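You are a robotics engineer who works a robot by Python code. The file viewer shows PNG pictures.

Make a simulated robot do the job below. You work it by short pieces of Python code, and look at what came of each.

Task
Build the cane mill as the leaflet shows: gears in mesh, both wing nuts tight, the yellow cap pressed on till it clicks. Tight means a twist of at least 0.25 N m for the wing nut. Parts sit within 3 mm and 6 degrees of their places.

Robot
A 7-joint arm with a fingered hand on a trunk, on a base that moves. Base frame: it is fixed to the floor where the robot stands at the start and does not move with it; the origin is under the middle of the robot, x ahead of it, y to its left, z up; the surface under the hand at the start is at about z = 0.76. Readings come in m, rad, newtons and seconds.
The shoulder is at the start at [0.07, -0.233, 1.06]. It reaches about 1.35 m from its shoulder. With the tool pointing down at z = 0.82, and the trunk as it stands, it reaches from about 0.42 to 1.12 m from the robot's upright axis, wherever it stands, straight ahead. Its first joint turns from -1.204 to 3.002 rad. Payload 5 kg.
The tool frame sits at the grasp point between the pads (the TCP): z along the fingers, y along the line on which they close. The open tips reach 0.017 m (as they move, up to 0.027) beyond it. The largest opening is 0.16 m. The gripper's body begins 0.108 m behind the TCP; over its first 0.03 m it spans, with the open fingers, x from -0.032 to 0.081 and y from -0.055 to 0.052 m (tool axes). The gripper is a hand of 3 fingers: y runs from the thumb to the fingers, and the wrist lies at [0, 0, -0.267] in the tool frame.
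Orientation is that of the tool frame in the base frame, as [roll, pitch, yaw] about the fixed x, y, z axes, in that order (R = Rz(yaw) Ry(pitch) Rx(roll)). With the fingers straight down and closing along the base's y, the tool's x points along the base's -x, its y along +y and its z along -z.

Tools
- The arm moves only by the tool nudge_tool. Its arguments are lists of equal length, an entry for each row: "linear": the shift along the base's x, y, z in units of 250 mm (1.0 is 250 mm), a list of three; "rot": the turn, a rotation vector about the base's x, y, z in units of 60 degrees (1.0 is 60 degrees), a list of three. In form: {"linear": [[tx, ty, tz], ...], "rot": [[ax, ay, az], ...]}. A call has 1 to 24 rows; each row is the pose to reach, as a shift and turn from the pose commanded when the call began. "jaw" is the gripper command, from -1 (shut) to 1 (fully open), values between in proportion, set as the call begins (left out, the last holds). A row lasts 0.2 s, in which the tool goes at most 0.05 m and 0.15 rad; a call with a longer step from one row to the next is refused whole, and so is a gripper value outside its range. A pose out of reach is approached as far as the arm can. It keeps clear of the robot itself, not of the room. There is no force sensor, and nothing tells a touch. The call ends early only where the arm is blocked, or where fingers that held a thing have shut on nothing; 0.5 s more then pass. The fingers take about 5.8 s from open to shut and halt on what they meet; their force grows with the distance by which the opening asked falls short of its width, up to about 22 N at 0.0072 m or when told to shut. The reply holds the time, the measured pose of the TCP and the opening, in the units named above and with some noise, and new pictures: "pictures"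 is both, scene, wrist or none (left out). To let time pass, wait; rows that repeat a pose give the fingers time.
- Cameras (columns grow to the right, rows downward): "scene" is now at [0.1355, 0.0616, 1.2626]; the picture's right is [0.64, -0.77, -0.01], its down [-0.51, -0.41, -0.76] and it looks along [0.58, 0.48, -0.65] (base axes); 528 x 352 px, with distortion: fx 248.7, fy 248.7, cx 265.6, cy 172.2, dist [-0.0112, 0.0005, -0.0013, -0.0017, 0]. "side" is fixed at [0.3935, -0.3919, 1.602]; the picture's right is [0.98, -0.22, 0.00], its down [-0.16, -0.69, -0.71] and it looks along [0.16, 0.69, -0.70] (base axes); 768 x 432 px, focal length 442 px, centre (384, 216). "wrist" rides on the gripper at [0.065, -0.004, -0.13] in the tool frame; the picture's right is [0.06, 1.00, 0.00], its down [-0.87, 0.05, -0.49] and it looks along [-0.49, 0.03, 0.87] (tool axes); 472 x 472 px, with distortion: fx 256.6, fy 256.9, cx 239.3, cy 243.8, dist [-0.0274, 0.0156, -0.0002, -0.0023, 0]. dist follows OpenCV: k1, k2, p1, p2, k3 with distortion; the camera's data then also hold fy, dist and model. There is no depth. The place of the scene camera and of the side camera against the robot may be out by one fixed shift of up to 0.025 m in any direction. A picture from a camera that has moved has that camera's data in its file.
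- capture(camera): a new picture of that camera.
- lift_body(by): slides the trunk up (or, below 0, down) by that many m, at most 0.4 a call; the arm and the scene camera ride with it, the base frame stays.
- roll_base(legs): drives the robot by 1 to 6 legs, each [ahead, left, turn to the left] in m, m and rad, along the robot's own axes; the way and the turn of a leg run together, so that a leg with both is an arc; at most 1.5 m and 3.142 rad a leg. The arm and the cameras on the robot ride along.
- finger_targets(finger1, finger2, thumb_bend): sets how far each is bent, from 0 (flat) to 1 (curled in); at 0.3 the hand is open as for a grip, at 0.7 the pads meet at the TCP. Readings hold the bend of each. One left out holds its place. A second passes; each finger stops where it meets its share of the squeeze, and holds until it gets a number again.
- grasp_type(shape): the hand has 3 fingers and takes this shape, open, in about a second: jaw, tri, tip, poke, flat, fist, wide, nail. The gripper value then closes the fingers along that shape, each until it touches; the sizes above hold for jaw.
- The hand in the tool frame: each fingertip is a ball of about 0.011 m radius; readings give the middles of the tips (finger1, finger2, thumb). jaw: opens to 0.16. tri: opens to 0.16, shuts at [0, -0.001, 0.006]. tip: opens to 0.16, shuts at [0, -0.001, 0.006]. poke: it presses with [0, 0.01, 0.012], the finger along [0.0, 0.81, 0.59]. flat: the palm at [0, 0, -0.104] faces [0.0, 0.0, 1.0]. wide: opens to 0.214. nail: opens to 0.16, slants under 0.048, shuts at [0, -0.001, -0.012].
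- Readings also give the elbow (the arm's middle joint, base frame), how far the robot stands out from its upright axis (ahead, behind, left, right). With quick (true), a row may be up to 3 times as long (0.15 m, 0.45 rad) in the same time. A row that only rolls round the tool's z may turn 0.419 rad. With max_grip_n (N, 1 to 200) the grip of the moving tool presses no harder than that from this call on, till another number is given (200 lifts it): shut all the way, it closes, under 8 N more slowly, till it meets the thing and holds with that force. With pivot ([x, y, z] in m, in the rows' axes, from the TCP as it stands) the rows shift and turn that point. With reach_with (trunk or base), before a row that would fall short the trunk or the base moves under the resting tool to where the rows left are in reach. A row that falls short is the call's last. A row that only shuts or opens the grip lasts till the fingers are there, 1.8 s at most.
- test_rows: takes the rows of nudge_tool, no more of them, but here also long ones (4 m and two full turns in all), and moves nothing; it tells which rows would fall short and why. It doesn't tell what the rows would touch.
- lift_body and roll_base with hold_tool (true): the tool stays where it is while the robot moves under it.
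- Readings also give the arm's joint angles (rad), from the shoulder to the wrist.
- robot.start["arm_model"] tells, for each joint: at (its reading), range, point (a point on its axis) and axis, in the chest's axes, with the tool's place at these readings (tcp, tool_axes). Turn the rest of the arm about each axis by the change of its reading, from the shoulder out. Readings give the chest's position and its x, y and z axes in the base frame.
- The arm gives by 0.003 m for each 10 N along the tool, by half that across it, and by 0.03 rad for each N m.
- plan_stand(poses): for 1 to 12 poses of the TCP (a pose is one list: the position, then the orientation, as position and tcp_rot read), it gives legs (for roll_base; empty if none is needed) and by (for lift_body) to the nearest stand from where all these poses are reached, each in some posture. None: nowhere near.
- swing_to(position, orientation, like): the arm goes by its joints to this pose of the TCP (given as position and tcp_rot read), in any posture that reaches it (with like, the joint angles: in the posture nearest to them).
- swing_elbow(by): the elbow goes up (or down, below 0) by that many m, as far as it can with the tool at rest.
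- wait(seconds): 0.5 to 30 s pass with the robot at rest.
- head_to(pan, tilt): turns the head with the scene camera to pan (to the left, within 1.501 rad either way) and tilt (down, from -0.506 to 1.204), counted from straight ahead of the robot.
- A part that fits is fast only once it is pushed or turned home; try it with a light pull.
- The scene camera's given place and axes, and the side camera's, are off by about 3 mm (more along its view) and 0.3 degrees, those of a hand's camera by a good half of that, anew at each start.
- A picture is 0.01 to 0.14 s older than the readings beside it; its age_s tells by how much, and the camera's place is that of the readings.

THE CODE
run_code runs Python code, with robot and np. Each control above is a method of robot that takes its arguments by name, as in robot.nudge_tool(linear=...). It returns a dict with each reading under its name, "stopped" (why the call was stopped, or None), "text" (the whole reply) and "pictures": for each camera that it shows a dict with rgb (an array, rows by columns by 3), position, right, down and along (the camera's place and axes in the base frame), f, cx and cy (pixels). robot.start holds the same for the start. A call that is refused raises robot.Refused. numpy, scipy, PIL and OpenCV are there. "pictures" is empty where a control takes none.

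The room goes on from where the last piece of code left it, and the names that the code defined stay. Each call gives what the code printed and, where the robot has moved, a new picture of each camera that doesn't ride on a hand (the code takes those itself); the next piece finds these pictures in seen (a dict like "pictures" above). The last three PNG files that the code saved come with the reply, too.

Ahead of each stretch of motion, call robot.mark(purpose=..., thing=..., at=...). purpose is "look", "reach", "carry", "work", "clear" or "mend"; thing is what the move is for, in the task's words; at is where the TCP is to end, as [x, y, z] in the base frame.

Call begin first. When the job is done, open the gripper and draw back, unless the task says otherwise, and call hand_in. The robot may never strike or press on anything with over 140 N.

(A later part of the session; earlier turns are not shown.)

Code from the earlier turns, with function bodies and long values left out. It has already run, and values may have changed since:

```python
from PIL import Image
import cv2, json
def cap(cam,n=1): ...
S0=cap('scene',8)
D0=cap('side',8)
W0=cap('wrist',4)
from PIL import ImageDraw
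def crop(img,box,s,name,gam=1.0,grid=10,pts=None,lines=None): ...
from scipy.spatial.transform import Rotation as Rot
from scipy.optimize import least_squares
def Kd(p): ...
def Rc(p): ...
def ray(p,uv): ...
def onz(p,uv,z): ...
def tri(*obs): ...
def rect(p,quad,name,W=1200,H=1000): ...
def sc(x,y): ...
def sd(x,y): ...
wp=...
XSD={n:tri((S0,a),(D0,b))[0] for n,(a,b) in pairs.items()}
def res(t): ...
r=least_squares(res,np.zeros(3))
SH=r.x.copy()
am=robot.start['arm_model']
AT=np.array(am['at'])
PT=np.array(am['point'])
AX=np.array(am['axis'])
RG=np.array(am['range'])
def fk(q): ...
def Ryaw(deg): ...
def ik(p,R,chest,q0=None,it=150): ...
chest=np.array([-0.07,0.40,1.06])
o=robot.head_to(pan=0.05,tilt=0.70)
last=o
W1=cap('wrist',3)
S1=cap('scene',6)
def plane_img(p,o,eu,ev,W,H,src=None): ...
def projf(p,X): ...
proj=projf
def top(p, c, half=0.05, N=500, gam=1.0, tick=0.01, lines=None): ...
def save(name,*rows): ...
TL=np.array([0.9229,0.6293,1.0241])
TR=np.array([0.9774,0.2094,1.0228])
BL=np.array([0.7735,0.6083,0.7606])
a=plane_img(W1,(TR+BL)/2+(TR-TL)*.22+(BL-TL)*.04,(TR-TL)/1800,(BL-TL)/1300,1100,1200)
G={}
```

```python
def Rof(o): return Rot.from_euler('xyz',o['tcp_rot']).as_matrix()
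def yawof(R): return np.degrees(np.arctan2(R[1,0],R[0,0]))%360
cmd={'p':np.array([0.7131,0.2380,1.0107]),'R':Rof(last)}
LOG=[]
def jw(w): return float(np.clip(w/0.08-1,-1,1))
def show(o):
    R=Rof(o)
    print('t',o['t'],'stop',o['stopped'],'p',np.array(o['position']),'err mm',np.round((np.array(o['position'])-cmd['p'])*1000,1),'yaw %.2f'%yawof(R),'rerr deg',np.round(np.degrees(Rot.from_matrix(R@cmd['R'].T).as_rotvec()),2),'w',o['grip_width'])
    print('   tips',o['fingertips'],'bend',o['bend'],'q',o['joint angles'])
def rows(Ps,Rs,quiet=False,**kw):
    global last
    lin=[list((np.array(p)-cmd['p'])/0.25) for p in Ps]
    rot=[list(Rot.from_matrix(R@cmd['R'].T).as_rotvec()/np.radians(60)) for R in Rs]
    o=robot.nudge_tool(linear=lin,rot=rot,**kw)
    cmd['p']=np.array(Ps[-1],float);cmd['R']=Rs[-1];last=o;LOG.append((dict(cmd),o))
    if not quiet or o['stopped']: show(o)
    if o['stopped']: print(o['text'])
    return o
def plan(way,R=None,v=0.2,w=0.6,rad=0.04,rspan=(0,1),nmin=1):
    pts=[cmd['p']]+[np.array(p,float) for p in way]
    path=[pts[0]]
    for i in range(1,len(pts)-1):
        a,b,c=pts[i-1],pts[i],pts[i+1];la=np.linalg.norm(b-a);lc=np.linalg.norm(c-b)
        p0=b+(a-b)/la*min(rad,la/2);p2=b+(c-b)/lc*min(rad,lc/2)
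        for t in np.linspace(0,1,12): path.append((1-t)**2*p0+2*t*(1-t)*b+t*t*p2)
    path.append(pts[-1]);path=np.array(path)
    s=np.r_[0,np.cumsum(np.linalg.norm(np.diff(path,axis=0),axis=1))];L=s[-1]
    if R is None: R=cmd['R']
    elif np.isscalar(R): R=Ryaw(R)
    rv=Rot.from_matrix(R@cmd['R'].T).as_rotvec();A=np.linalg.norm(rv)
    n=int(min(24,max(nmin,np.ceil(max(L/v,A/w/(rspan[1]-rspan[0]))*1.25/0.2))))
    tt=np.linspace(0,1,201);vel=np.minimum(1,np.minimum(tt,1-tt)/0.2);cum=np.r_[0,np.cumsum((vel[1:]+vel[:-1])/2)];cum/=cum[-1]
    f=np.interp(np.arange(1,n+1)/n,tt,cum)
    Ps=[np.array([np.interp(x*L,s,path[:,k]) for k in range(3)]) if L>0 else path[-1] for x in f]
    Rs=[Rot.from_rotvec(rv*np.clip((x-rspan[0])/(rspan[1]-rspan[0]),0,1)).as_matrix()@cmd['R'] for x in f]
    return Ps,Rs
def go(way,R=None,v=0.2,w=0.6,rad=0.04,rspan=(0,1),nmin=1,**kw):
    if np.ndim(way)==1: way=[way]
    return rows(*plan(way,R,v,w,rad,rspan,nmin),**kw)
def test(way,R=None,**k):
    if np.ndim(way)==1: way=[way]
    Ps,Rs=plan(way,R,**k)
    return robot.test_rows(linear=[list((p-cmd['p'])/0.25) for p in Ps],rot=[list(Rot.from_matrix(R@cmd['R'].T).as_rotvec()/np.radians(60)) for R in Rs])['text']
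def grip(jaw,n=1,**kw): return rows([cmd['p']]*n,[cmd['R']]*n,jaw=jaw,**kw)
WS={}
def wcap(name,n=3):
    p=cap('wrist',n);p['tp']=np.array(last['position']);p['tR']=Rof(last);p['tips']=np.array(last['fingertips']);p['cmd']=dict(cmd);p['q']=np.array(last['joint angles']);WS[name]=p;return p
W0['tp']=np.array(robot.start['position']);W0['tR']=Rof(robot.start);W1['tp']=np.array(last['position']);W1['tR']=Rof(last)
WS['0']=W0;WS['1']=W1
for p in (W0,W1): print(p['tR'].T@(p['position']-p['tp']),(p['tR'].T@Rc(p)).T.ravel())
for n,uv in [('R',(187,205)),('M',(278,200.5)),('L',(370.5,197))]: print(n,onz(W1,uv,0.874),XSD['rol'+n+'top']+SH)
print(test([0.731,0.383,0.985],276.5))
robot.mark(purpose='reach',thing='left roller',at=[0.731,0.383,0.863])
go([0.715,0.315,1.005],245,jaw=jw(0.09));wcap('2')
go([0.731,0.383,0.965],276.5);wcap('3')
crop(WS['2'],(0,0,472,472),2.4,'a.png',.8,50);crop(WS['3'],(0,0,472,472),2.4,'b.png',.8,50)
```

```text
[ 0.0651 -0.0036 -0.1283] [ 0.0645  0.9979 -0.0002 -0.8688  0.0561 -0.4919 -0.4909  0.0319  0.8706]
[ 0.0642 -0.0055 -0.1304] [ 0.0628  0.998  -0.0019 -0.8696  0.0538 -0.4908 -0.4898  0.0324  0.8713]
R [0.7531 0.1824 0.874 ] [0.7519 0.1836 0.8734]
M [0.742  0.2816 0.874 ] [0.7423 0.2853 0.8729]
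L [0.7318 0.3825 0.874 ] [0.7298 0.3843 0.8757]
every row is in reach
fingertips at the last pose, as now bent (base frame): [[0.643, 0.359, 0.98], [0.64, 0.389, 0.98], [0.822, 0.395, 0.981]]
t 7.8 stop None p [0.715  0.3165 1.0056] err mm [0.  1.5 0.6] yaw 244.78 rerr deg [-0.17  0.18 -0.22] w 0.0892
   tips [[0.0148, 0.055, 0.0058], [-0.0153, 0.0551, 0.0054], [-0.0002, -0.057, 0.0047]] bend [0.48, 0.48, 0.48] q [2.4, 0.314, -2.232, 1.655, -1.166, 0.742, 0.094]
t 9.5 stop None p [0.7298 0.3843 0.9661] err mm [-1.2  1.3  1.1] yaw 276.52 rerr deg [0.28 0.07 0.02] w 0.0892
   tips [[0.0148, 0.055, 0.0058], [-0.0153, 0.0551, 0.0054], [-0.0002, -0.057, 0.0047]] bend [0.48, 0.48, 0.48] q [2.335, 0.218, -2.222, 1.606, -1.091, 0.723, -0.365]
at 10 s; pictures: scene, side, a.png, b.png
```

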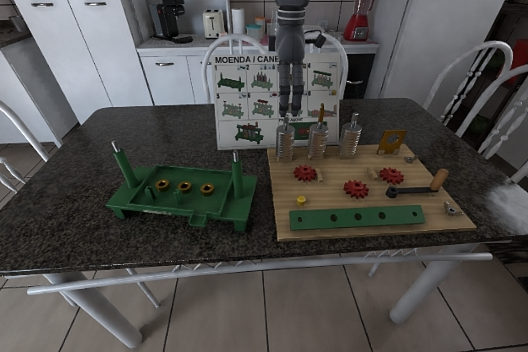

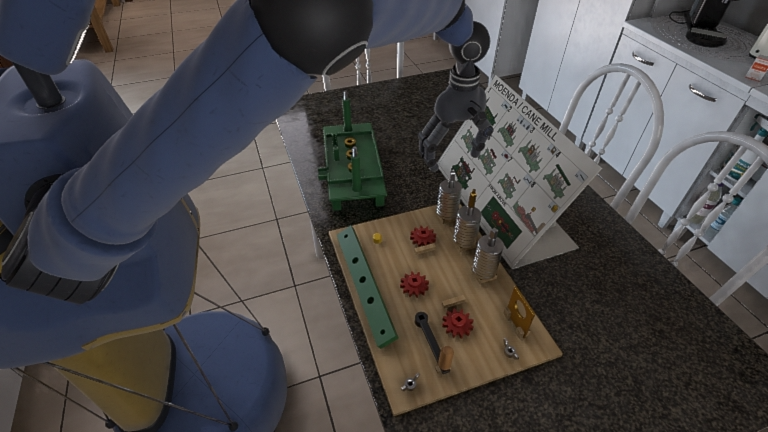

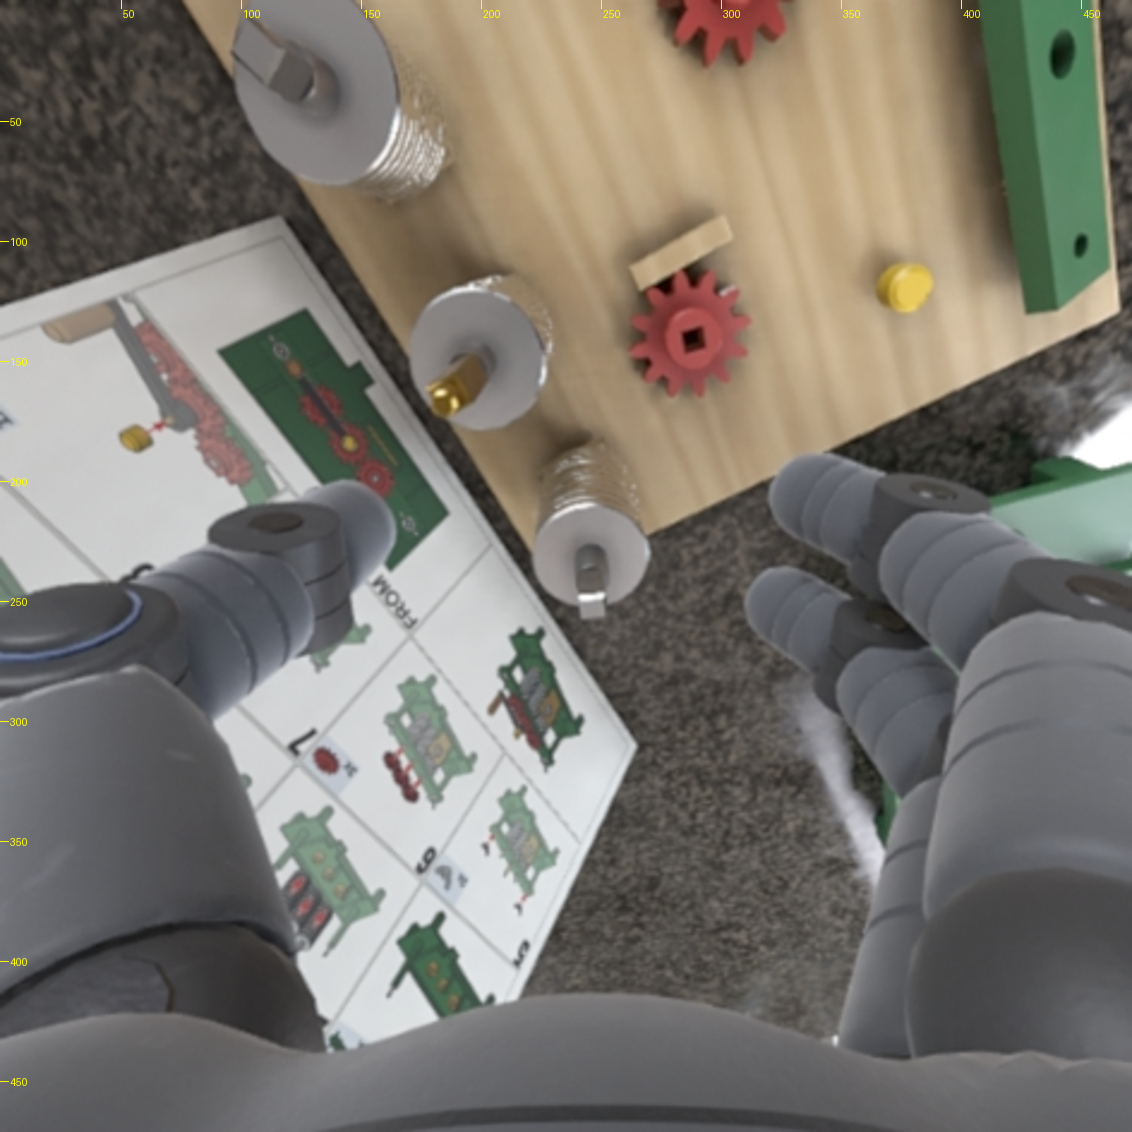

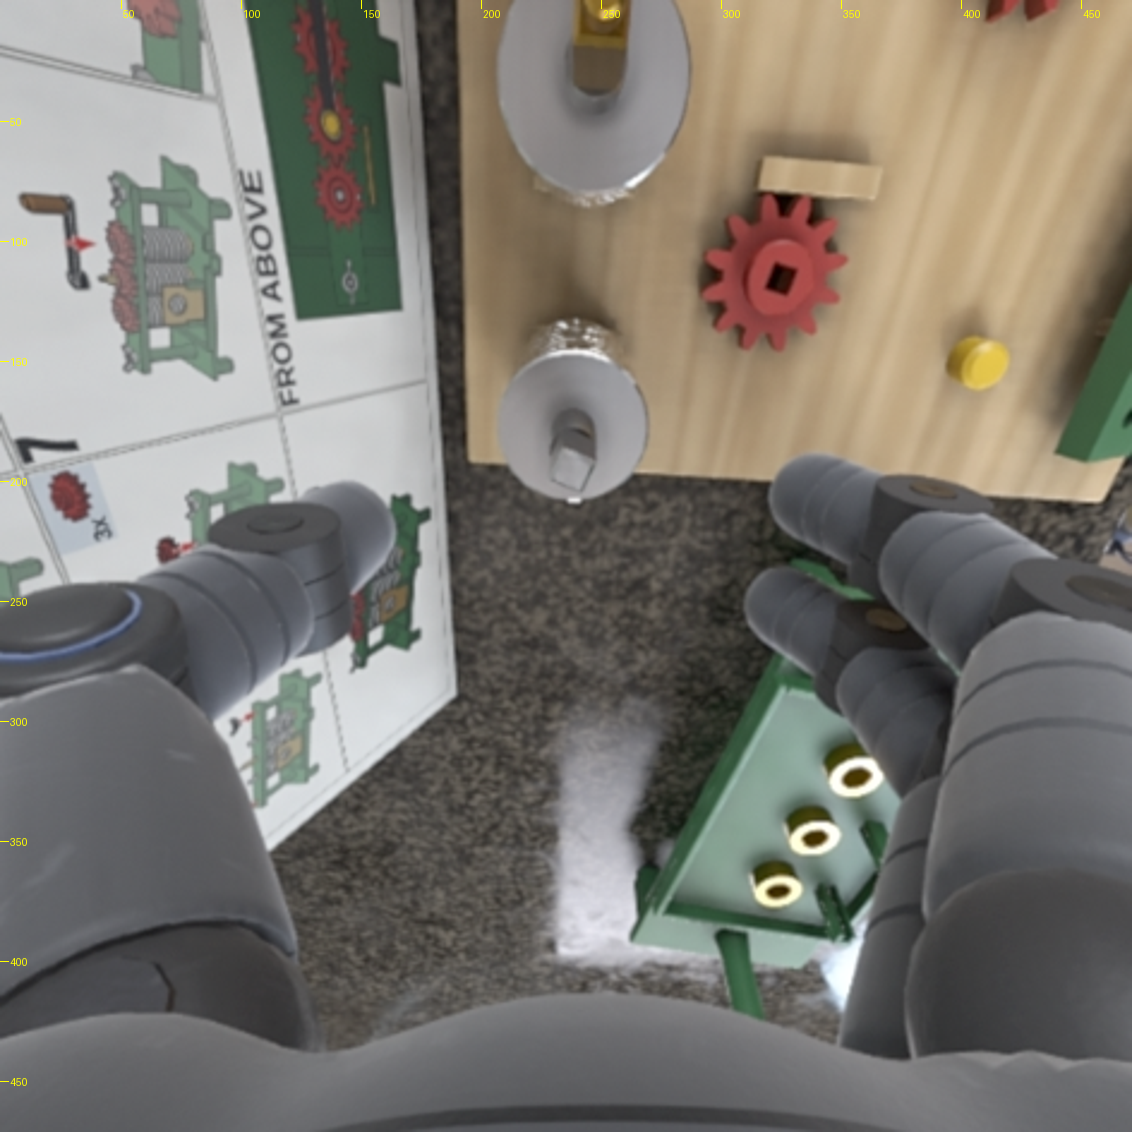

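```python
for k,p in WS.items(): print(k,p['tR'].T@(p['position']-p['tp']),(p['tR'].T@Rc(p)).T.ravel())
def gray(p):
    if 'g' not in p: p['g']=p['fl'].mean(2).astype(np.float32)
    return p['g']
def basis(n):
    n=np.array(n,float);n/=np.linalg.norm(n);a=np.cross(n,[0,1,0]) if abs(n[1])<.9 else np.cross(n,[1,0,0]);a/=np.linalg.norm(a);return a,np.cross(n,a)
def inimg(p,X,m=3):
    uv=proj(p,X);h,w=p['rgb'].shape[:2]
    z=(np.atleast_2d(X)-p['position'])@np.array(p['along'])
    return bool(((uv[:,0]>m)&(uv[:,0]<w-m)&(uv[:,1]>m)&(uv[:,1]<h-m)&(z>0.03)).all())
def track(views,X,n,s=0.0007,N=35,S=8,th=0.8,minstd=3):
    a,b=basis(n);X=np.array(X,float);hs=s*N/2
    vis=[k for k,p in views.items() if inimg(p,[X+a*hs*i+b*hs*j for i in(-1,1) for j in(-1,1)])]
    if len(vis)<2: return None
    big={}
    for k in vis:
        g=plane_img(views[k],X,a*s,b*s,N+2*S,N+2*S,gray(views[k]))
        big[k]=cv2.GaussianBlur(g,(0,0),1.0)-cv2.GaussianBlur(g,(0,0),6)
    best=None
    for ref in sorted(vis,key=lambda k:np.linalg.norm(views[k]['position']-X))[:4]:
        T=big[ref][S:-S,S:-S]
        gy,gx=np.gradient(T);ev=np.linalg.eigvalsh([[np.mean(gx*gx),np.mean(gx*gy)],[np.mean(gx*gy),np.mean(gy*gy)]])
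        if T.std()<minstd or ev[0]<0.22*ev[1]: continue
        ob={ref:proj(views[ref],X)[0]}
        for k in vis:
            if k==ref: continue
            m=cv2.matchTemplate(big[k],T,cv2.TM_CCOEFF_NORMED);j,i=np.unravel_index(m.argmax(),m.shape)
            if m[j,i]<th or min(i,j)==0 or max(i,j)==2*S: continue
            z=m[j-1:j+2,i-1:i+2];g=np.array([z[1,2]-z[1,0],z[2,1]-z[0,1]])/2
            hxy=(z[2,2]+z[0,0]-z[0,2]-z[2,0])/4;H=np.array([[z[1,2]+z[1,0]-2*z[1,1],hxy],[hxy,z[2,1]+z[0,1]-2*z[1,1]]])
            d=-np.linalg.solve(H,g)
            if np.abs(d).max()>1: continue
            ob[k]=proj(views[k],X+a*s*(i+d[0]-S)+b*s*(j+d[1]-S))[0]
        if len(ob)>=2 and (best is None or len(ob)>len(best)): best=ob
        if best and len(best)==len(vis): break
    return best
BL2,e=tri((WS['2'],(637/2.4-.5,745/2.4-.5)),(WS['3'],(457/2.4-.5,694/2.4-.5)));print(BL2,e)
BR2,e=tri((WS['2'],(281/2.4-.5,215/2.4-.5)),(WS['1'],(492/2.4-.5,541/2.4-.5)));print(BR2,e)
nl=np.cross(TR-TL,BL-TL);nl/=np.linalg.norm(nl)
def seeds(xr=(0.35,1.0),yr=(-0.15,0.95),st=0.022,leaf=True):
    out=[]
    for x in np.arange(*xr,st):
        for y in np.arange(*yr,st):
            u=(np.array([x,y])-[0.475,-0.079])@np.array([[0.9936,-0.113],[0.113,0.9936]])
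            if -0.015<u[0]<0.375 and -0.015<u[1]<0.5: continue
            out.append(('table',np.array([x,y,0.76]),[0,0,1]))
    if leaf:
        for u in np.arange(.04,1,.045):
            for v in np.arange(.05,1,.06): out.append(('leaf',BL+u*(TR-TL)+v*(TL-BL),nl))
    return out
TRK=[]
for tag,X,n in seeds()+[('gear'+k,G[k],[0,0,1]) for k in 'ABC']:
    ob=track(WS,X,n)
    if ob: TRK.append((tag,ob))
from collections import Counter
print(Counter((t,tuple(sorted(o))) for t,o in TRK))
for tag in ['table','leaf','gearA','gearB','gearC']:
    for key in set(tuple(sorted(o)) for t,o in TRK if t==tag):
        rr=[tri(*[(WS[k],o[k]) for k in key]) for t,o in TRK if t==tag and tuple(sorted(o))==key]
        print(tag,key,np.median([x[0] for x in rr],0),np.median([x[1] for x in rr],0))
```

```text
0 [ 0.0651 -0.0036 -0.1283] [ 0.0645  0.9979 -0.0002 -0.8688  0.0561 -0.4919 -0.4909  0.0319  0.8706]
1 [ 0.0642 -0.0055 -0.1304] [ 0.0628  0.998  -0.0019 -0.8696  0.0538 -0.4908 -0.4898  0.0324  0.8713]
2 [ 0.0655 -0.0032 -0.1291] [ 0.0621  0.9981  0.0024 -0.8689  0.0553 -0.4919 -0.491   0.0285  0.8707]
3 [ 0.0654 -0.0036 -0.1303] [ 0.0586  0.9983  0.0008 -0.8699  0.0515 -0.4905 -0.4897  0.0281  0.8714]
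[0.774  0.5993 0.7691] [0.0001, 0.0001]
[0.8238 0.1896 0.7739] [0.0001, 0.0001]
Counter({('table', ('2', '3')): 135, ('leaf', ('2', '3')): 32, ('table', ('0', '1')): 23, ('leaf', ('1', '2', '3')): 21, ('table', ('1', '2', '3')): 20, ('leaf', ('1', '2')): 20, ('leaf', ('1', '3')): 17, ('table', ('1', '2')): 14, ('table', ('1', '3')): 8, ('gearA', ('1', '2', '3')): 1})
table ('1', '2') [0.8731 0.1497 0.7689] [0.0003 0.0003]
table ('1', '2', '3') [0.7023 0.5061 0.7684] [0.0017 0.0009 0.001 ]
table ('0', '1') [0.9227 0.0267 0.7588] [0.0001 0.0001]
table ('1', '3') [0.6378 0.4852 0.7681] [0.0013 0.0013]
table ('2', '3') [0.7678 0.7747 0.7604] [0.0002 0.0002]
leaf ('1', '2') [0.8649 0.2491 0.8646] [0.0002 0.0002]
leaf ('2', '3') [0.8287 0.5357 0.854 ] [0.0002 0.0002]
leaf ('1', '2', '3') [0.8359 0.3875 0.8163] [0.0007 0.0007 0.0005]
leaf ('1', '3') [0.8591 0.3484 0.8643] [0.0003 0.0003]
gearA ('1', '2', '3') [0.652  0.3226 0.8006] [0.0011 0.0006 0.0006]
at 10 s; pictures: none, as the robot has not moved
```

```python
for p in WS.values():
    if 'raw' not in p: p['raw']=(np.array(p['position']),Rc(p))
def setpose(p,c,R): p['position']=c;p['right'],p['down'],p['along']=R.T
def norm_xy(p,uv):
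    K,d=Kd(p);return cv2.undistortPoints(np.array([[uv]],float),K,d)[0,0]
def nominal():
    t=np.mean([p['tR'].T@(p['raw'][0]-p['tp']) for p in WS.values()]+[np.array([.065,-.004,-.13])]*4,0)
    R=Rot.from_matrix([p['tR'].T@p['raw'][1] for p in WS.values()]).mean().as_matrix();return t,R
HE=np.zeros(6);ZT=0.76
def BA(keys,TRK,sp=0.0005,sr=0.0015,spx=0.25,verbose=True):
    global HE,ZT,PTS
    tn,Rn=nominal();idx={k:i for i,k in enumerate(keys)}
    T=[(t,{k:v for k,v in o.items() if k in idx}) for t,o in TRK];T=[(t,o) for t,o in T if len(o)>1]
    vi=np.array([idx[k] for t,o in T for k in o]);pi=np.array([j for j,(t,o) in enumerate(T) for k in o])
    xy=np.array([norm_xy(WS[k],o[k]) for t,o in T for k in o]);d0=np.c_[xy,np.ones(len(xy))];d0/=np.linalg.norm(d0,axis=1)[:,None]
    tab=np.array([t=='table' for t,o in T])
    C0=np.array([WS[k]['raw'][0] for k in keys]);R0=np.array([WS[k]['raw'][1] for k in keys])
    C1=np.array([WS[k]['tp']+WS[k]['tR']@tn for k in keys]);R1=np.array([WS[k]['tR']@Rn for k in keys])
    r10=Rot.from_matrix(R1@R0.transpose(0,2,1)).as_rotvec()
    import scipy.sparse as sps
    Sm=sps.csr_matrix((np.ones(len(pi)),(pi,np.arange(len(pi)))))
    def poses(x):
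        he=x[:6];v=x[7:].reshape(-1,6)
        Rr=Rot.from_rotvec(v[:,3:]).as_matrix()@R0;Rt=Rr@Rn.T
        return C0+v[:,:3]+Rt@he[:3],Rt@Rot.from_rotvec(he[3:]).as_matrix()@Rn,Rt,C0+v[:,:3]-Rt@tn
    def f(x,full=False):
        x=x*1e-3;C,R,_,_=poses(x);v=x[7:].reshape(-1,6);zt=0.76+x[6]
        d=np.einsum('nij,nj->ni',R[vi],d0);M=np.eye(3)-d[:,:,None]*d[:,None,:]
        A=(Sm@M.reshape(-1,9)).reshape(-1,3,3);b=Sm@np.einsum('nij,nj->ni',M,C[vi])
        A[tab,2,2]+=100;b[tab,2]+=100*zt
        X=np.linalg.solve(A,b[...,None])[...,0]
        Xc=np.einsum('nji,nj->ni',R[vi],X[pi]-C[vi]);e=(Xc[:,:2]/Xc[:,2:]-xy)*256.7
        if full: return X,e
        e=e/spx;e=e/np.sqrt(1+(e*e).sum(1,keepdims=True)/6)
        return np.r_[e.ravel(),v[:,:3].ravel()/sp,v[:,3:].ravel()/sr,(C0+v[:,:3]-C1).ravel()/sp,(v[:,3:]-r10).ravel()/sr,x[:3]/0.002,x[3:6]/0.003,x[6]/0.01]
    r=least_squares(f,np.r_[HE*1e3,(ZT-.76)*1e3,np.zeros(6*len(keys))],max_nfev=40);x=r.x*1e-3
    cov=np.linalg.inv(r.jac.T@r.jac);X,e=f(r.x,True);HE=x[:6];ZT=.76+x[6];C,R,Rt,Ct=poses(x)
    print('HE mm/mrad',r.x[:6],'sd',np.sqrt(np.diag(cov))[:7],'ZT',ZT,'med px',np.median(np.linalg.norm(e,axis=1)))
    v=x[7:].reshape(-1,6)
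    for i,k in enumerate(keys):
        setpose(WS[k],C[i],R[i]);WS[k]['bp']=Ct[i];WS[k]['bR']=Rt[i]
        if verbose is True or (verbose and i>=len(keys)-verbose): print(k,(vi==i).sum(),'vs cam',np.round(v[i]*1e3,1),'vs tcp',np.round(np.r_[C0[i]+v[i,:3]-C1[i],v[i,3:]-r10[i]]*1e3,1))
    PTS={t:X[j] for j,(t,o) in enumerate(T) if t not in('table','leaf')}
BA(list(WS),TRK);print(PTS)
```

```text
HE mm/mrad [-0.5541 -0.6668  0.0301  2.2896 -0.5381  0.2137] sd [0.3979 0.5068 1.96   0.96   0.8771 1.5402 2.1073] ZT 0.7587809829417018 med px 0.0327249669051322
0 23 vs cam [ 0.  -0.1  0.8  0.   0.2 -1.3] vs tcp [-0.   0.3 -0.7  0.6 -0.5  1.2]
1 124 vs cam [-0.2  0.6 -0.8 -2.  -0.4  0.5] vs tcp [ 0.6 -0.9 -0.2  0.1  0.3  1.3]
2 243 vs cam [-0.1 -0.2  0.8  0.4  1.8 -0.3] vs tcp [-1.  -0.2  0.2  0.2 -0.4 -0.1]
3 234 vs cam [ 0.5  0.5 -0.3  0.3 -0.   1.1] vs tcp [ 0.2  0.1  0.2 -0.4 -0.7 -2.3]
{'gearA': array([0.6522, 0.3236, 0.7933])}
at 10 s; pictures: none, as the robot has not moved
```

```python
from scipy.ndimage import map_coordinates, gaussian_filter1d
def samp(p,uv):
    return np.stack([map_coordinates(p['fl'][...,c],[uv[...,1],uv[...,0]],order=3,mode='nearest') for c in range(3)],-1)
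def edges(p,uv,nn,rng=3,pol=None):
    ts=np.arange(-rng-1,rng+1.01,0.1);I=samp(p,uv[:,None]+nn[:,None]*ts[None,:,None])
    g=gaussian_filter1d(I,5,axis=1,order=1)*10
    g=np.linalg.norm(g,axis=2) if pol is None else g@np.array(pol,float)
    g=g[:,10:-10];ts=ts[10:-10];j=g.argmax(1)
    ok=(j>0)&(j<len(ts)-1);return ts[j],g.max(1)*ok
def fit(model,x0,views,rngs=(4,2.5,1.5),ming=4,prior=None,pol=None,verbose=True):
    # model(x,key)-> points, tangents
    x=np.array(x0,float)
    for rng in rngs:
        obs=[]
        for k in views:
            p=WS[k] if isinstance(k,str) else k;X,T=model(x,p);uv=proj(p,X);t=proj(p,X+1e-4*T)-uv;t/=np.linalg.norm(t,axis=1)[:,None];nn=np.c_[-t[:,1],t[:,0]]
            d,g=edges(p,uv,nn,rng,pol);h,w=p['rgb'].shape[:2]
            ok=(g>ming)&(uv[:,0]>2)&(uv[:,0]<w-3)&(uv[:,1]>2)&(uv[:,1]<h-3)
            if 'mask' in p: ok&=~p['mask'][np.clip(uv[:,1],0,h-1).astype(int),np.clip(uv[:,0],0,w-1).astype(int)]
            obs.append((p,ok,uv+nn*d[:,None],nn))
        def f(y):
            r=np.concatenate([((proj(p,model(y,p)[0])-tg)*nn).sum(1)[ok] for p,ok,tg,nn in obs])
            r=r/np.sqrt(1+(r/(0.25*rng))**2)
            if prior is not None: r=np.r_[r,(y-np.array(x0))/np.array(prior)]
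            return r
        r=least_squares(f,x,x_scale=1e-3);x=r.x
    if verbose: print('fit',np.round(x,5).tolist(),'n',[int(o[1].sum()) for o in obs],'med',round(float(np.median(np.abs(r.fun))),2))
    return x
def circ(c,r,a0=0,a1=360,n=60,R=np.eye(3)):
    a=np.radians(np.linspace(a0,a1,n));return np.array(c)+r*np.c_[np.cos(a),np.sin(a),0*a]@R.T,np.c_[-np.sin(a),np.cos(a),0*a]@R.T
def sq(c,s,ang,n=7,R=np.eye(3),fr=0.7):
    X=[];T=[]
    for k in range(4):
        a=ang+k*np.pi/2;u=np.array([np.cos(a),np.sin(a),0]);v=np.array([-u[1],u[0],0])
        for t in np.linspace(-fr,fr,n): X.append(u*s/2+v*t*s/2);T.append(v)
    return np.array(c)+np.array(X)@R.T,np.array(T)@R.T
def cat(*a): return np.vstack([x[0] for x in a]),np.vstack([x[1] for x in a])
mc=lambda x,p:circ(x[:3],x[3])
ROL={}
ROL['L']=fit(mc,[0.7318,0.3825,0.876,0.025],'123')
ROL['M']=fit(mc,[0.742,0.2816,0.876,0.025],'123')
ROL['R']=fit(mc,[0.7531,0.1824,0.876,0.025],'12')
mg=lambda x,p:cat(sq(x[:3],x[3],x[4]),circ(x[:3],x[5],n=30))
GA=fit(mg,[.652,.3236,.793,.0115,-.09,.015],'123');print(np.degrees(GA[4]))
def zoom(p,X,half=30,N=500,gam=1,curves=None):
    uv=proj(p,X)[0] if len(X)==3 else np.array(X,float);s=N/(2*half)
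    M=np.float32([[s,0,(N-1)/2-s*uv[0]],[0,s,(N-1)/2-s*uv[1]]]);a=cv2.warpAffine(p['rgb'],M,(N,N),flags=cv2.INTER_CUBIC)
    im=Image.fromarray((255*(a/255.)**gam).astype(np.uint8));d=ImageDraw.Draw(im);st=10 if half<=50 else 20 if half<120 else 50
    for x in range(int(uv[0]-half)//st*st+st,int(uv[0]+half),st):
        q=M[0,0]*x+M[0,2];d.line([(q,0),(q,6)],fill=(255,255,0));d.text((q-8,7),str(x),fill=(255,255,0))
    for y in range(int(uv[1]-half)//st*st+st,int(uv[1]+half),st):
        q=M[1,1]*y+M[1,2];d.line([(0,q),(6,q)],fill=(255,255,0));d.text((8,q-5),str(y),fill=(255,255,0))
    if curves is not None:
        for ci,C in enumerate(curves):
            for q in proj(p,C[0] if isinstance(C,tuple) else C)*s+M[:,2]: d.ellipse([q[0]-.8,q[1]-.8,q[0]+.8,q[1]+.8],fill=[(0,255,255),(255,0,255),(0,255,0)][ci%3])
    return np.array(im)
Z=np.array([0,0,1.])
save('a.png',[zoom(WS[k],ROL['L'][:3]+Z*.015,35,curves=[mc(ROL['L'],0)]) for k in '123'],[zoom(WS[k],ROL['M'][:3]+Z*.015,40,curves=[mc(ROL['M'],0)]) for k in '123'])
save('b.png',[top(WS[k],ROL[n][:3]+Z*.043,.02) for k,n in ['2L','3L','1R']],[top(WS[k],ROL[n][:3]+Z*h,.02) for k,n,h in [('2','R',.043),('1','M',.06),('3','M',.06)]])
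save('c.png',[zoom(WS['3'],(345,350),45,700),zoom(S1,(175,190),45,700,.7)])
```

```text
fit [0.73296, 0.3808, 0.87385, 0.02764] n [55, 54, 57] med 0.19
fit [0.74433, 0.28135, 0.87604, 0.02681] n [53, 51, 37] med 0.23
fit [0.75461, 0.18164, 0.87467, 0.02762] n [51, 44] med 0.17
fit [0.65004, 0.32037, 0.79365, 0.01095, -0.09528, 0.01441] n [58, 58, 58] med 0.11
-5.458882275937849
at 10 s; pictures: a.png, b.png, c.png
```

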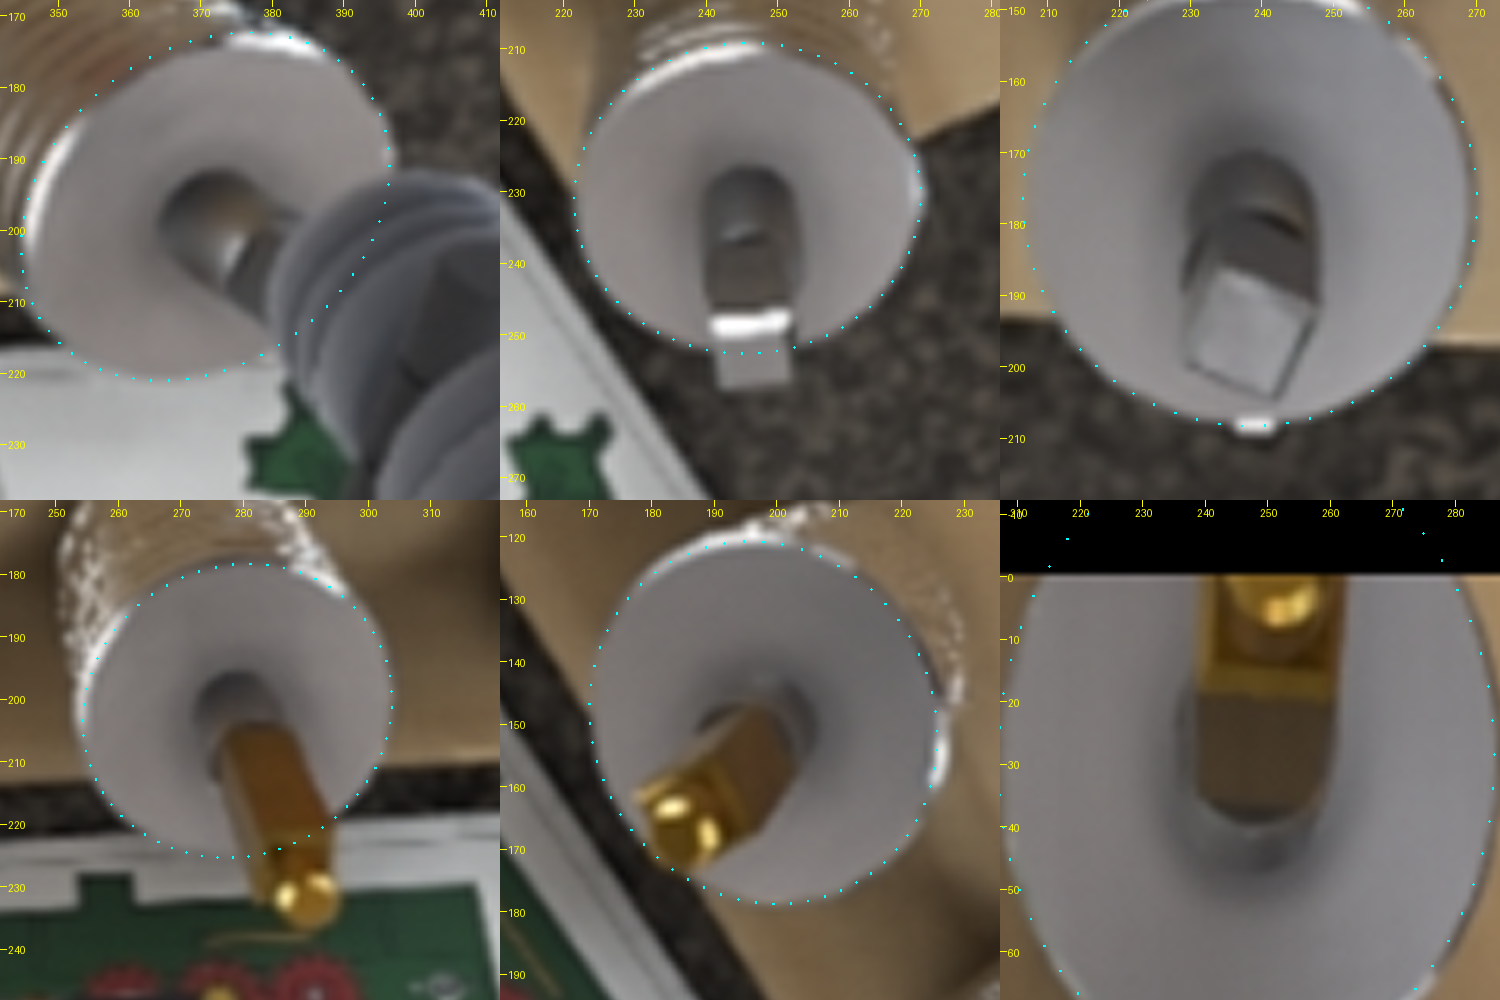

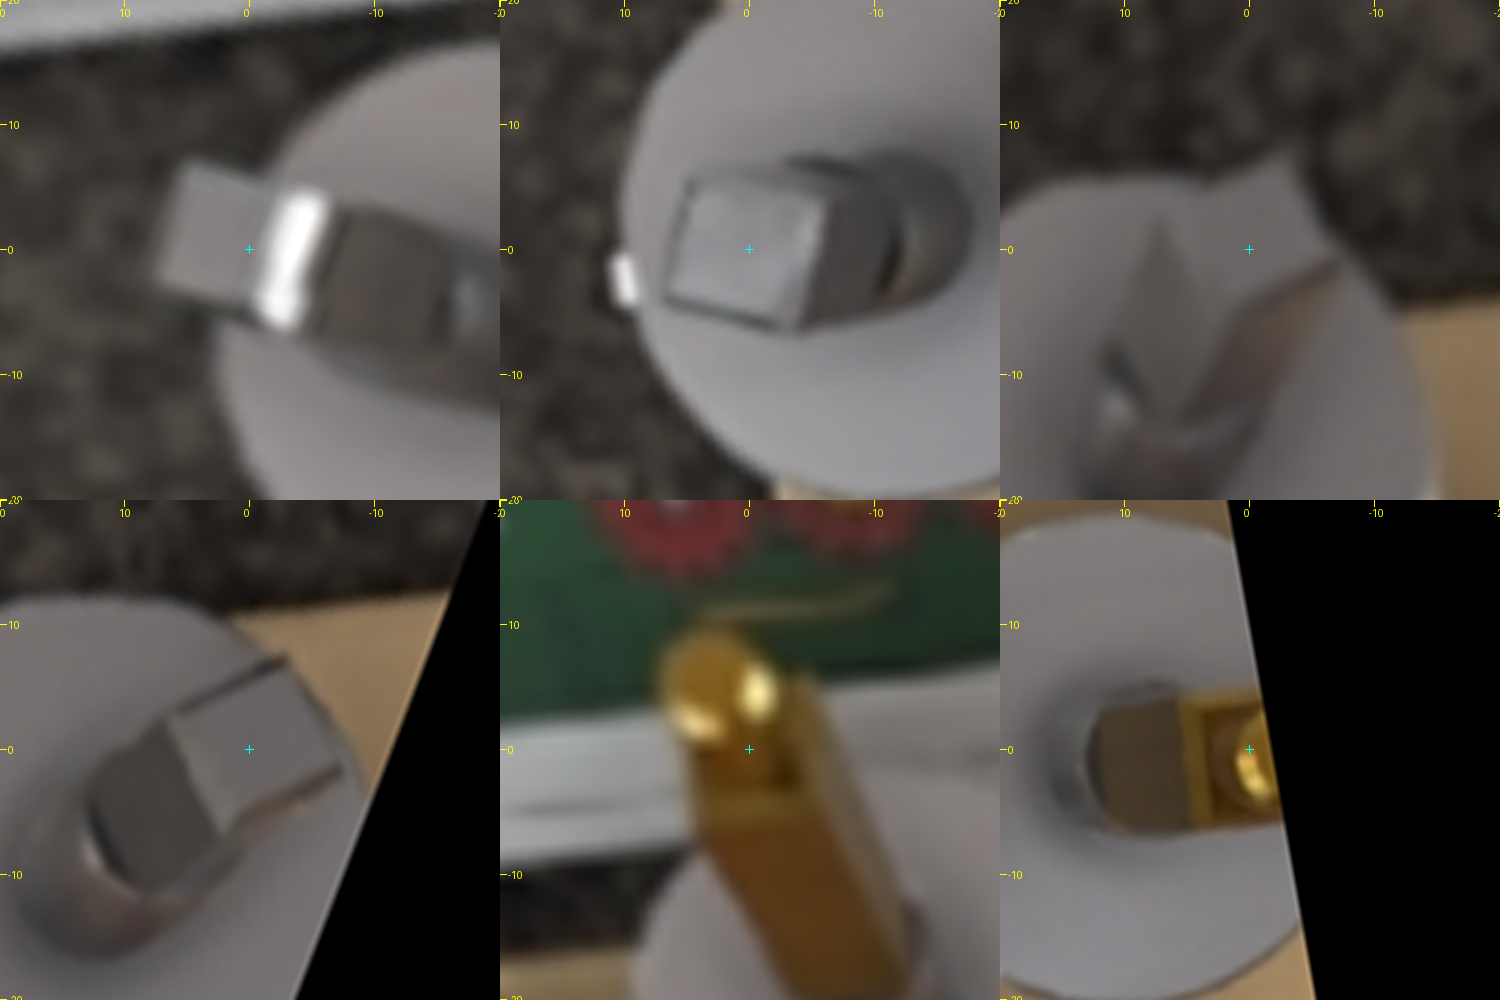

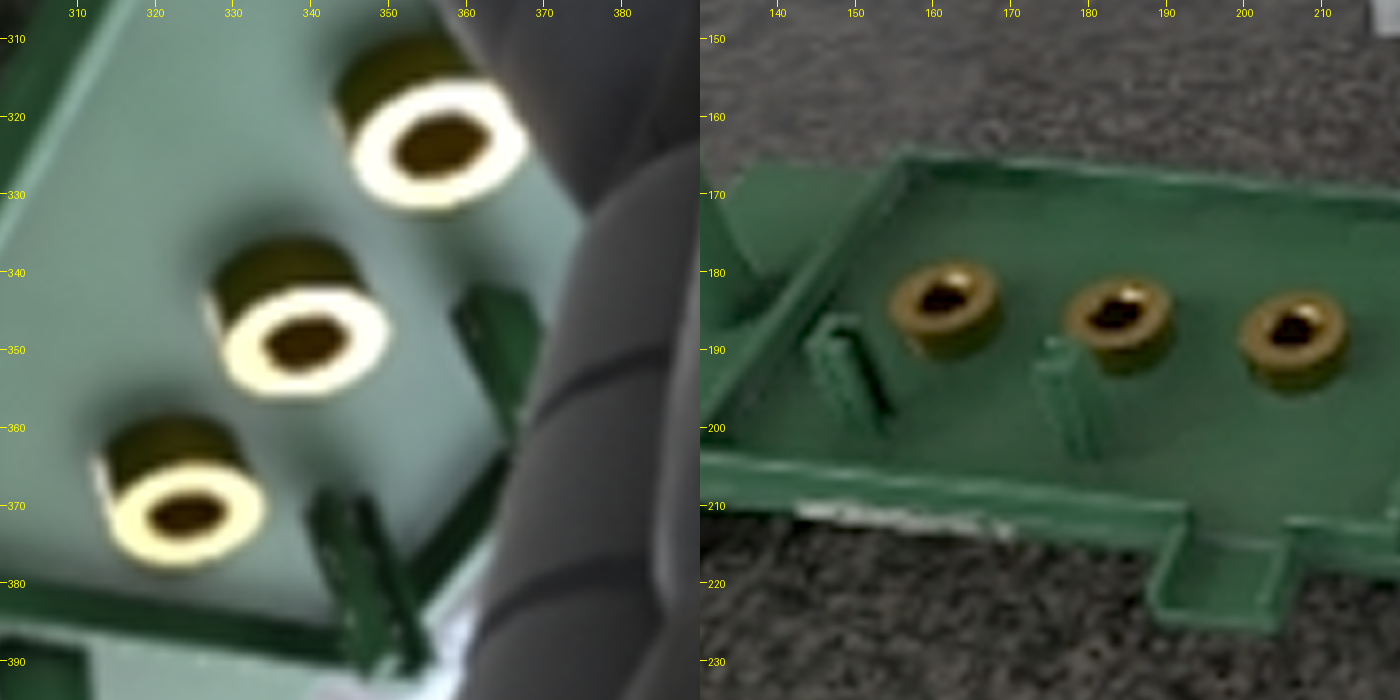

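```python
ms=lambda x,p:sq(x[:3],x[3],x[4])
SQ={}
SQ['L']=fit(ms,np.r_[ROL['L'][:2],0.917,0.0105,np.radians(-14)],'23',rngs=(2,1.5));SQ['R']=fit(ms,np.r_[ROL['R'][:2],0.917,0.0105,np.radians(29)],'12',rngs=(2,1.5),ming=2)
print(np.degrees([SQ['L'][4],SQ['R'][4]]))
def offs(k):
    p=WS[k];return p['bp']-p['cmd']['p'],p['bR']@p['cmd']['R'].T
for k in '23': a,b=offs(k);print(k,a*1000,np.degrees(Rot.from_matrix(b).as_rotvec()))
dp,dR=offs('3')
tgt=np.array([0.7336,0.3808,0.8555])
go([tgt-dp+Z*0.06,tgt-dp],Rot.from_rotvec(-0.7*Rot.from_matrix(dR).as_rotvec()).as_matrix()@Ryaw(271),v=0.12,rspan=(0,.6),jaw=jw(0.075));wcap('4')
def addview(k,others,xr=(0.33,1.0),yr=(-0.15,1.0),st=0.022,**kw):
    vs={j:WS[j] for j in list(others)+[k]};n=0
    for tag,X,nn in seeds(xr,yr,st):
        if not inimg(WS[k],X): continue
        if tag=='table': X=np.r_[X[:2],ZT]
        ob=track(vs,X,nn,**kw)
        if ob and k in ob: TRK.append((tag,ob));n+=1
    print('tracks',k,n)
addview('4','123');BA(list(WS),TRK)
p=WS['4'];print(p['bp'],np.degrees(Rot.from_matrix(p['bR']@Ryaw(271).T).as_rotvec()))
x=fit(mc,ROL['L'],'1234');print(p['bR'].T@(x[:3]-p['bp']))
save('a.png',[zoom(p,(236,236),236,1000,curves=[mc(x,0),ms(SQ['L'],0)])])
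```

```text
fit [0.73324, 0.38032, 0.91814, 0.01018, -0.26277] n [28, 24] med 0.16
fit [0.75472, 0.18163, 0.91855, 0.01121, 0.41733] n [20, 23] med 0.12
[-15.0557  23.9114]
2 [-0.9839  1.2861  0.8179] [-0.1574  0.1585 -0.2305]
3 [-0.749   1.3376  1.2861] [ 0.2566  0.0254 -0.1137]
t 11.1 stop None p [0.7337 0.3821 0.8552] err mm [-0.6  2.6  1. ] yaw 271.02 rerr deg [ 0.06  0.05 -0.06] w 0.0742
   tips [[0.0147, 0.0485, 0.0071], [-0.0152, 0.0476, 0.0065], [0.0, -0.0489, 0.0054]] bend [0.51, 0.51, 0.51] q [2.204, 0.236, -2.229, 1.658, -1.035, 0.565, -0.218]
tracks 4 97
Traceback (most recent call last):
  File "code13", line 20, in <module>
    addview('4','123');BA(list(WS),TRK)
                       ~~^^^^^^^^^^^^^^
  File "code11", line 13, in BA
    tn,Rn=nominal();idx={k:i for i,k in enumerate(keys)}
          ~~~~~~~^^
  File "code11", line 8, in nominal
    t=np.mean([p['tR'].T@(p['raw'][0]-p['tp']) for p in WS.values()]+[np.array([.065,-.004,-.13])]*4,0)
                          ~^^^^^^^
KeyError: 'raw'
at 11 s; pictures: scene, side
```

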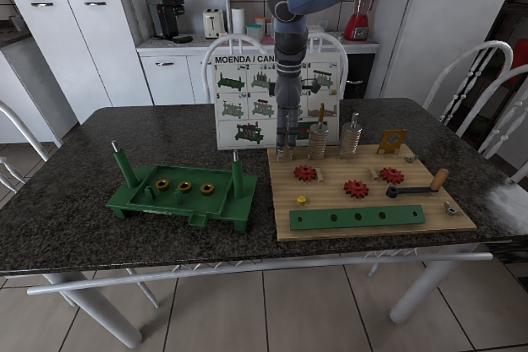

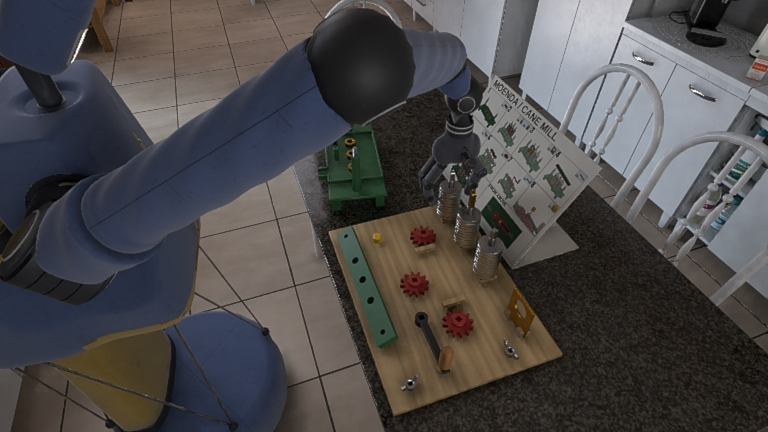

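```python
def prep(p):
    p['raw']=(np.array(p['position']),Rc(p));tn,Rn=nominal();Rt=p['raw'][1]@Rn.T
    Rt=Rot.from_matrix([Rt,p['tR']]).mean().as_matrix();bp=(p['raw'][0]-Rt@tn+p['tp'])/2
    p['bp']=bp;p['bR']=Rt;setpose(p,bp+Rt@(tn+HE[:3]),Rt@Rot.from_rotvec(HE[3:]).as_matrix()@Rn)
def wcap(name,n=3):
    p=cap('wrist',n);p['tp']=np.array(last['position']);p['tR']=Rof(last);p['tips']=np.array(last['fingertips']);p['cmd']=dict(cmd);p['q']=np.array(last['joint angles']);WS[name]=p;prep(p);return p
prep(WS['4']);BA(list(WS),TRK)
p=WS['4'];print(p['bp'],np.degrees(Rot.from_matrix(p['bR']@Ryaw(271).T).as_rotvec()))
x=fit(mc,ROL['L'],'1234');print(p['bR'].T@(x[:3]-p['bp']))
save('a.png',[zoom(p,(236,236),236,1000,curves=[mc(x,0),ms(SQ['L'],0)])])
```

```text
HE mm/mrad [-0.6119 -0.5839  0.0453  2.1802 -0.2551  0.3304] sd [0.3717 0.4458 1.9593 0.8711 0.7476 1.524  2.0517] ZT 0.7591271894497371 med px 0.03423913206638349
0 23 vs cam [-0.1  0.   0.8  0.3  0.1 -1.2] vs tcp [ 0.1  0.3 -0.7  0.9 -0.4  1.4]
1 137 vs cam [-0.3  0.6 -0.7 -2.3 -0.6  0.6] vs tcp [ 0.7 -1.  -0.1 -0.1  0.3  1.4]
2 322 vs cam [-0.2 -0.2  0.9  0.6  1.6 -0.1] vs tcp [-0.9 -0.2  0.3  0.2 -0.4  0.1]
3 324 vs cam [ 0.5  0.4 -0.3  0.6 -0.1  1.2] vs tcp [ 0.3  0.2  0.3 -0.4 -0.7 -2. ]
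4 97 vs cam [ 0.3  0.8 -0.2 -1.   0.1 -0.5] vs tcp [-0.5 -0.9 -0.3  0.  -0.  -0.9]
[0.7333 0.3812 0.8549] [-0.115   0.0299 -0.034 ]
fit [0.73282, 0.38072, 0.87434, 0.02758] n [57, 55, 55, 51] med 0.19
[ 0.0005  0.0005 -0.0194]
at 11 s; pictures: a.png
```

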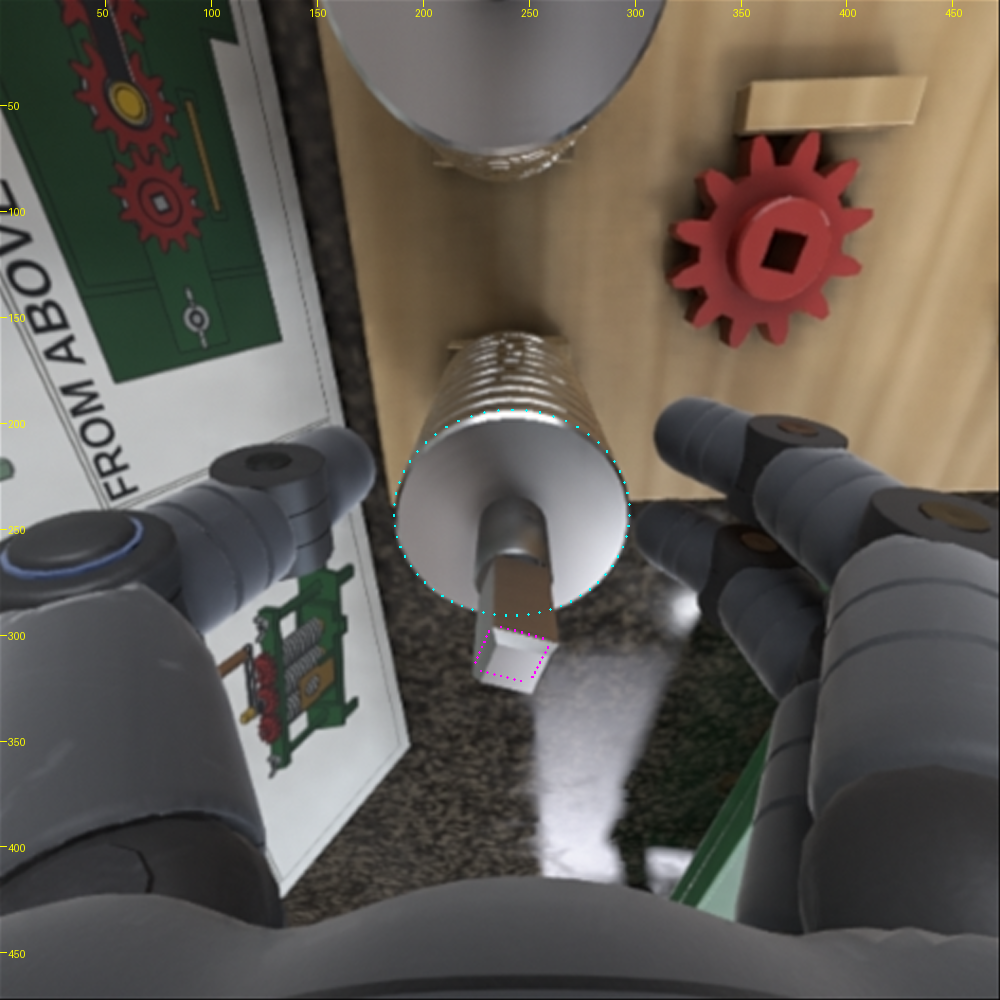

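```python
grip(-1);wcap('5')
robot.mark(purpose='carry',thing='left roller',at=[0.528,0.69,0.90])
go(cmd['p']+Z*0.10,v=0.10);wcap('6')
S2=cap('scene',4);D2=cap('side',4)
save('a.png',[zoom(WS[k],(240,245),100,500) for k in '456'])
c=ROL['L'][:3]+Z*.06-SH
save('b.png',[zoom(S2,c,40,600,.7),zoom(D2,c,50,600,.7)])
save('c.png',[zoom(WS['6'],(236,236),236,1000)])
```

```text
t 13.1 stop None p [0.7341 0.3821 0.8549] err mm [-0.2  2.6  0.7] yaw 271.02 rerr deg [ 0.12  0.05 -0.06] w 0.0456
   tips [[0.0149, 0.0327, 0.0059], [-0.0158, 0.0325, 0.0063], [-0.0006, -0.0354, 0.0051]] bend [0.59, 0.59, 0.58] q [2.204, 0.236, -2.229, 1.656, -1.035, 0.565, -0.218]
t 15.0 stop None p [0.7339 0.382  0.954 ] err mm [-0.4  2.5 -0.2] yaw 271.02 rerr deg [ 0.12  0.05 -0.06] w 0.0456
   tips [[0.0149, 0.0327, 0.0059], [-0.0158, 0.0325, 0.0063], [-0.0006, -0.0354, 0.0051]] bend [0.59, 0.59, 0.58] q [2.318, 0.223, -2.217, 1.604, -1.103, 0.705, -0.279]
at 15 s; pictures: scene, side, a.png, b.png, c.png
```

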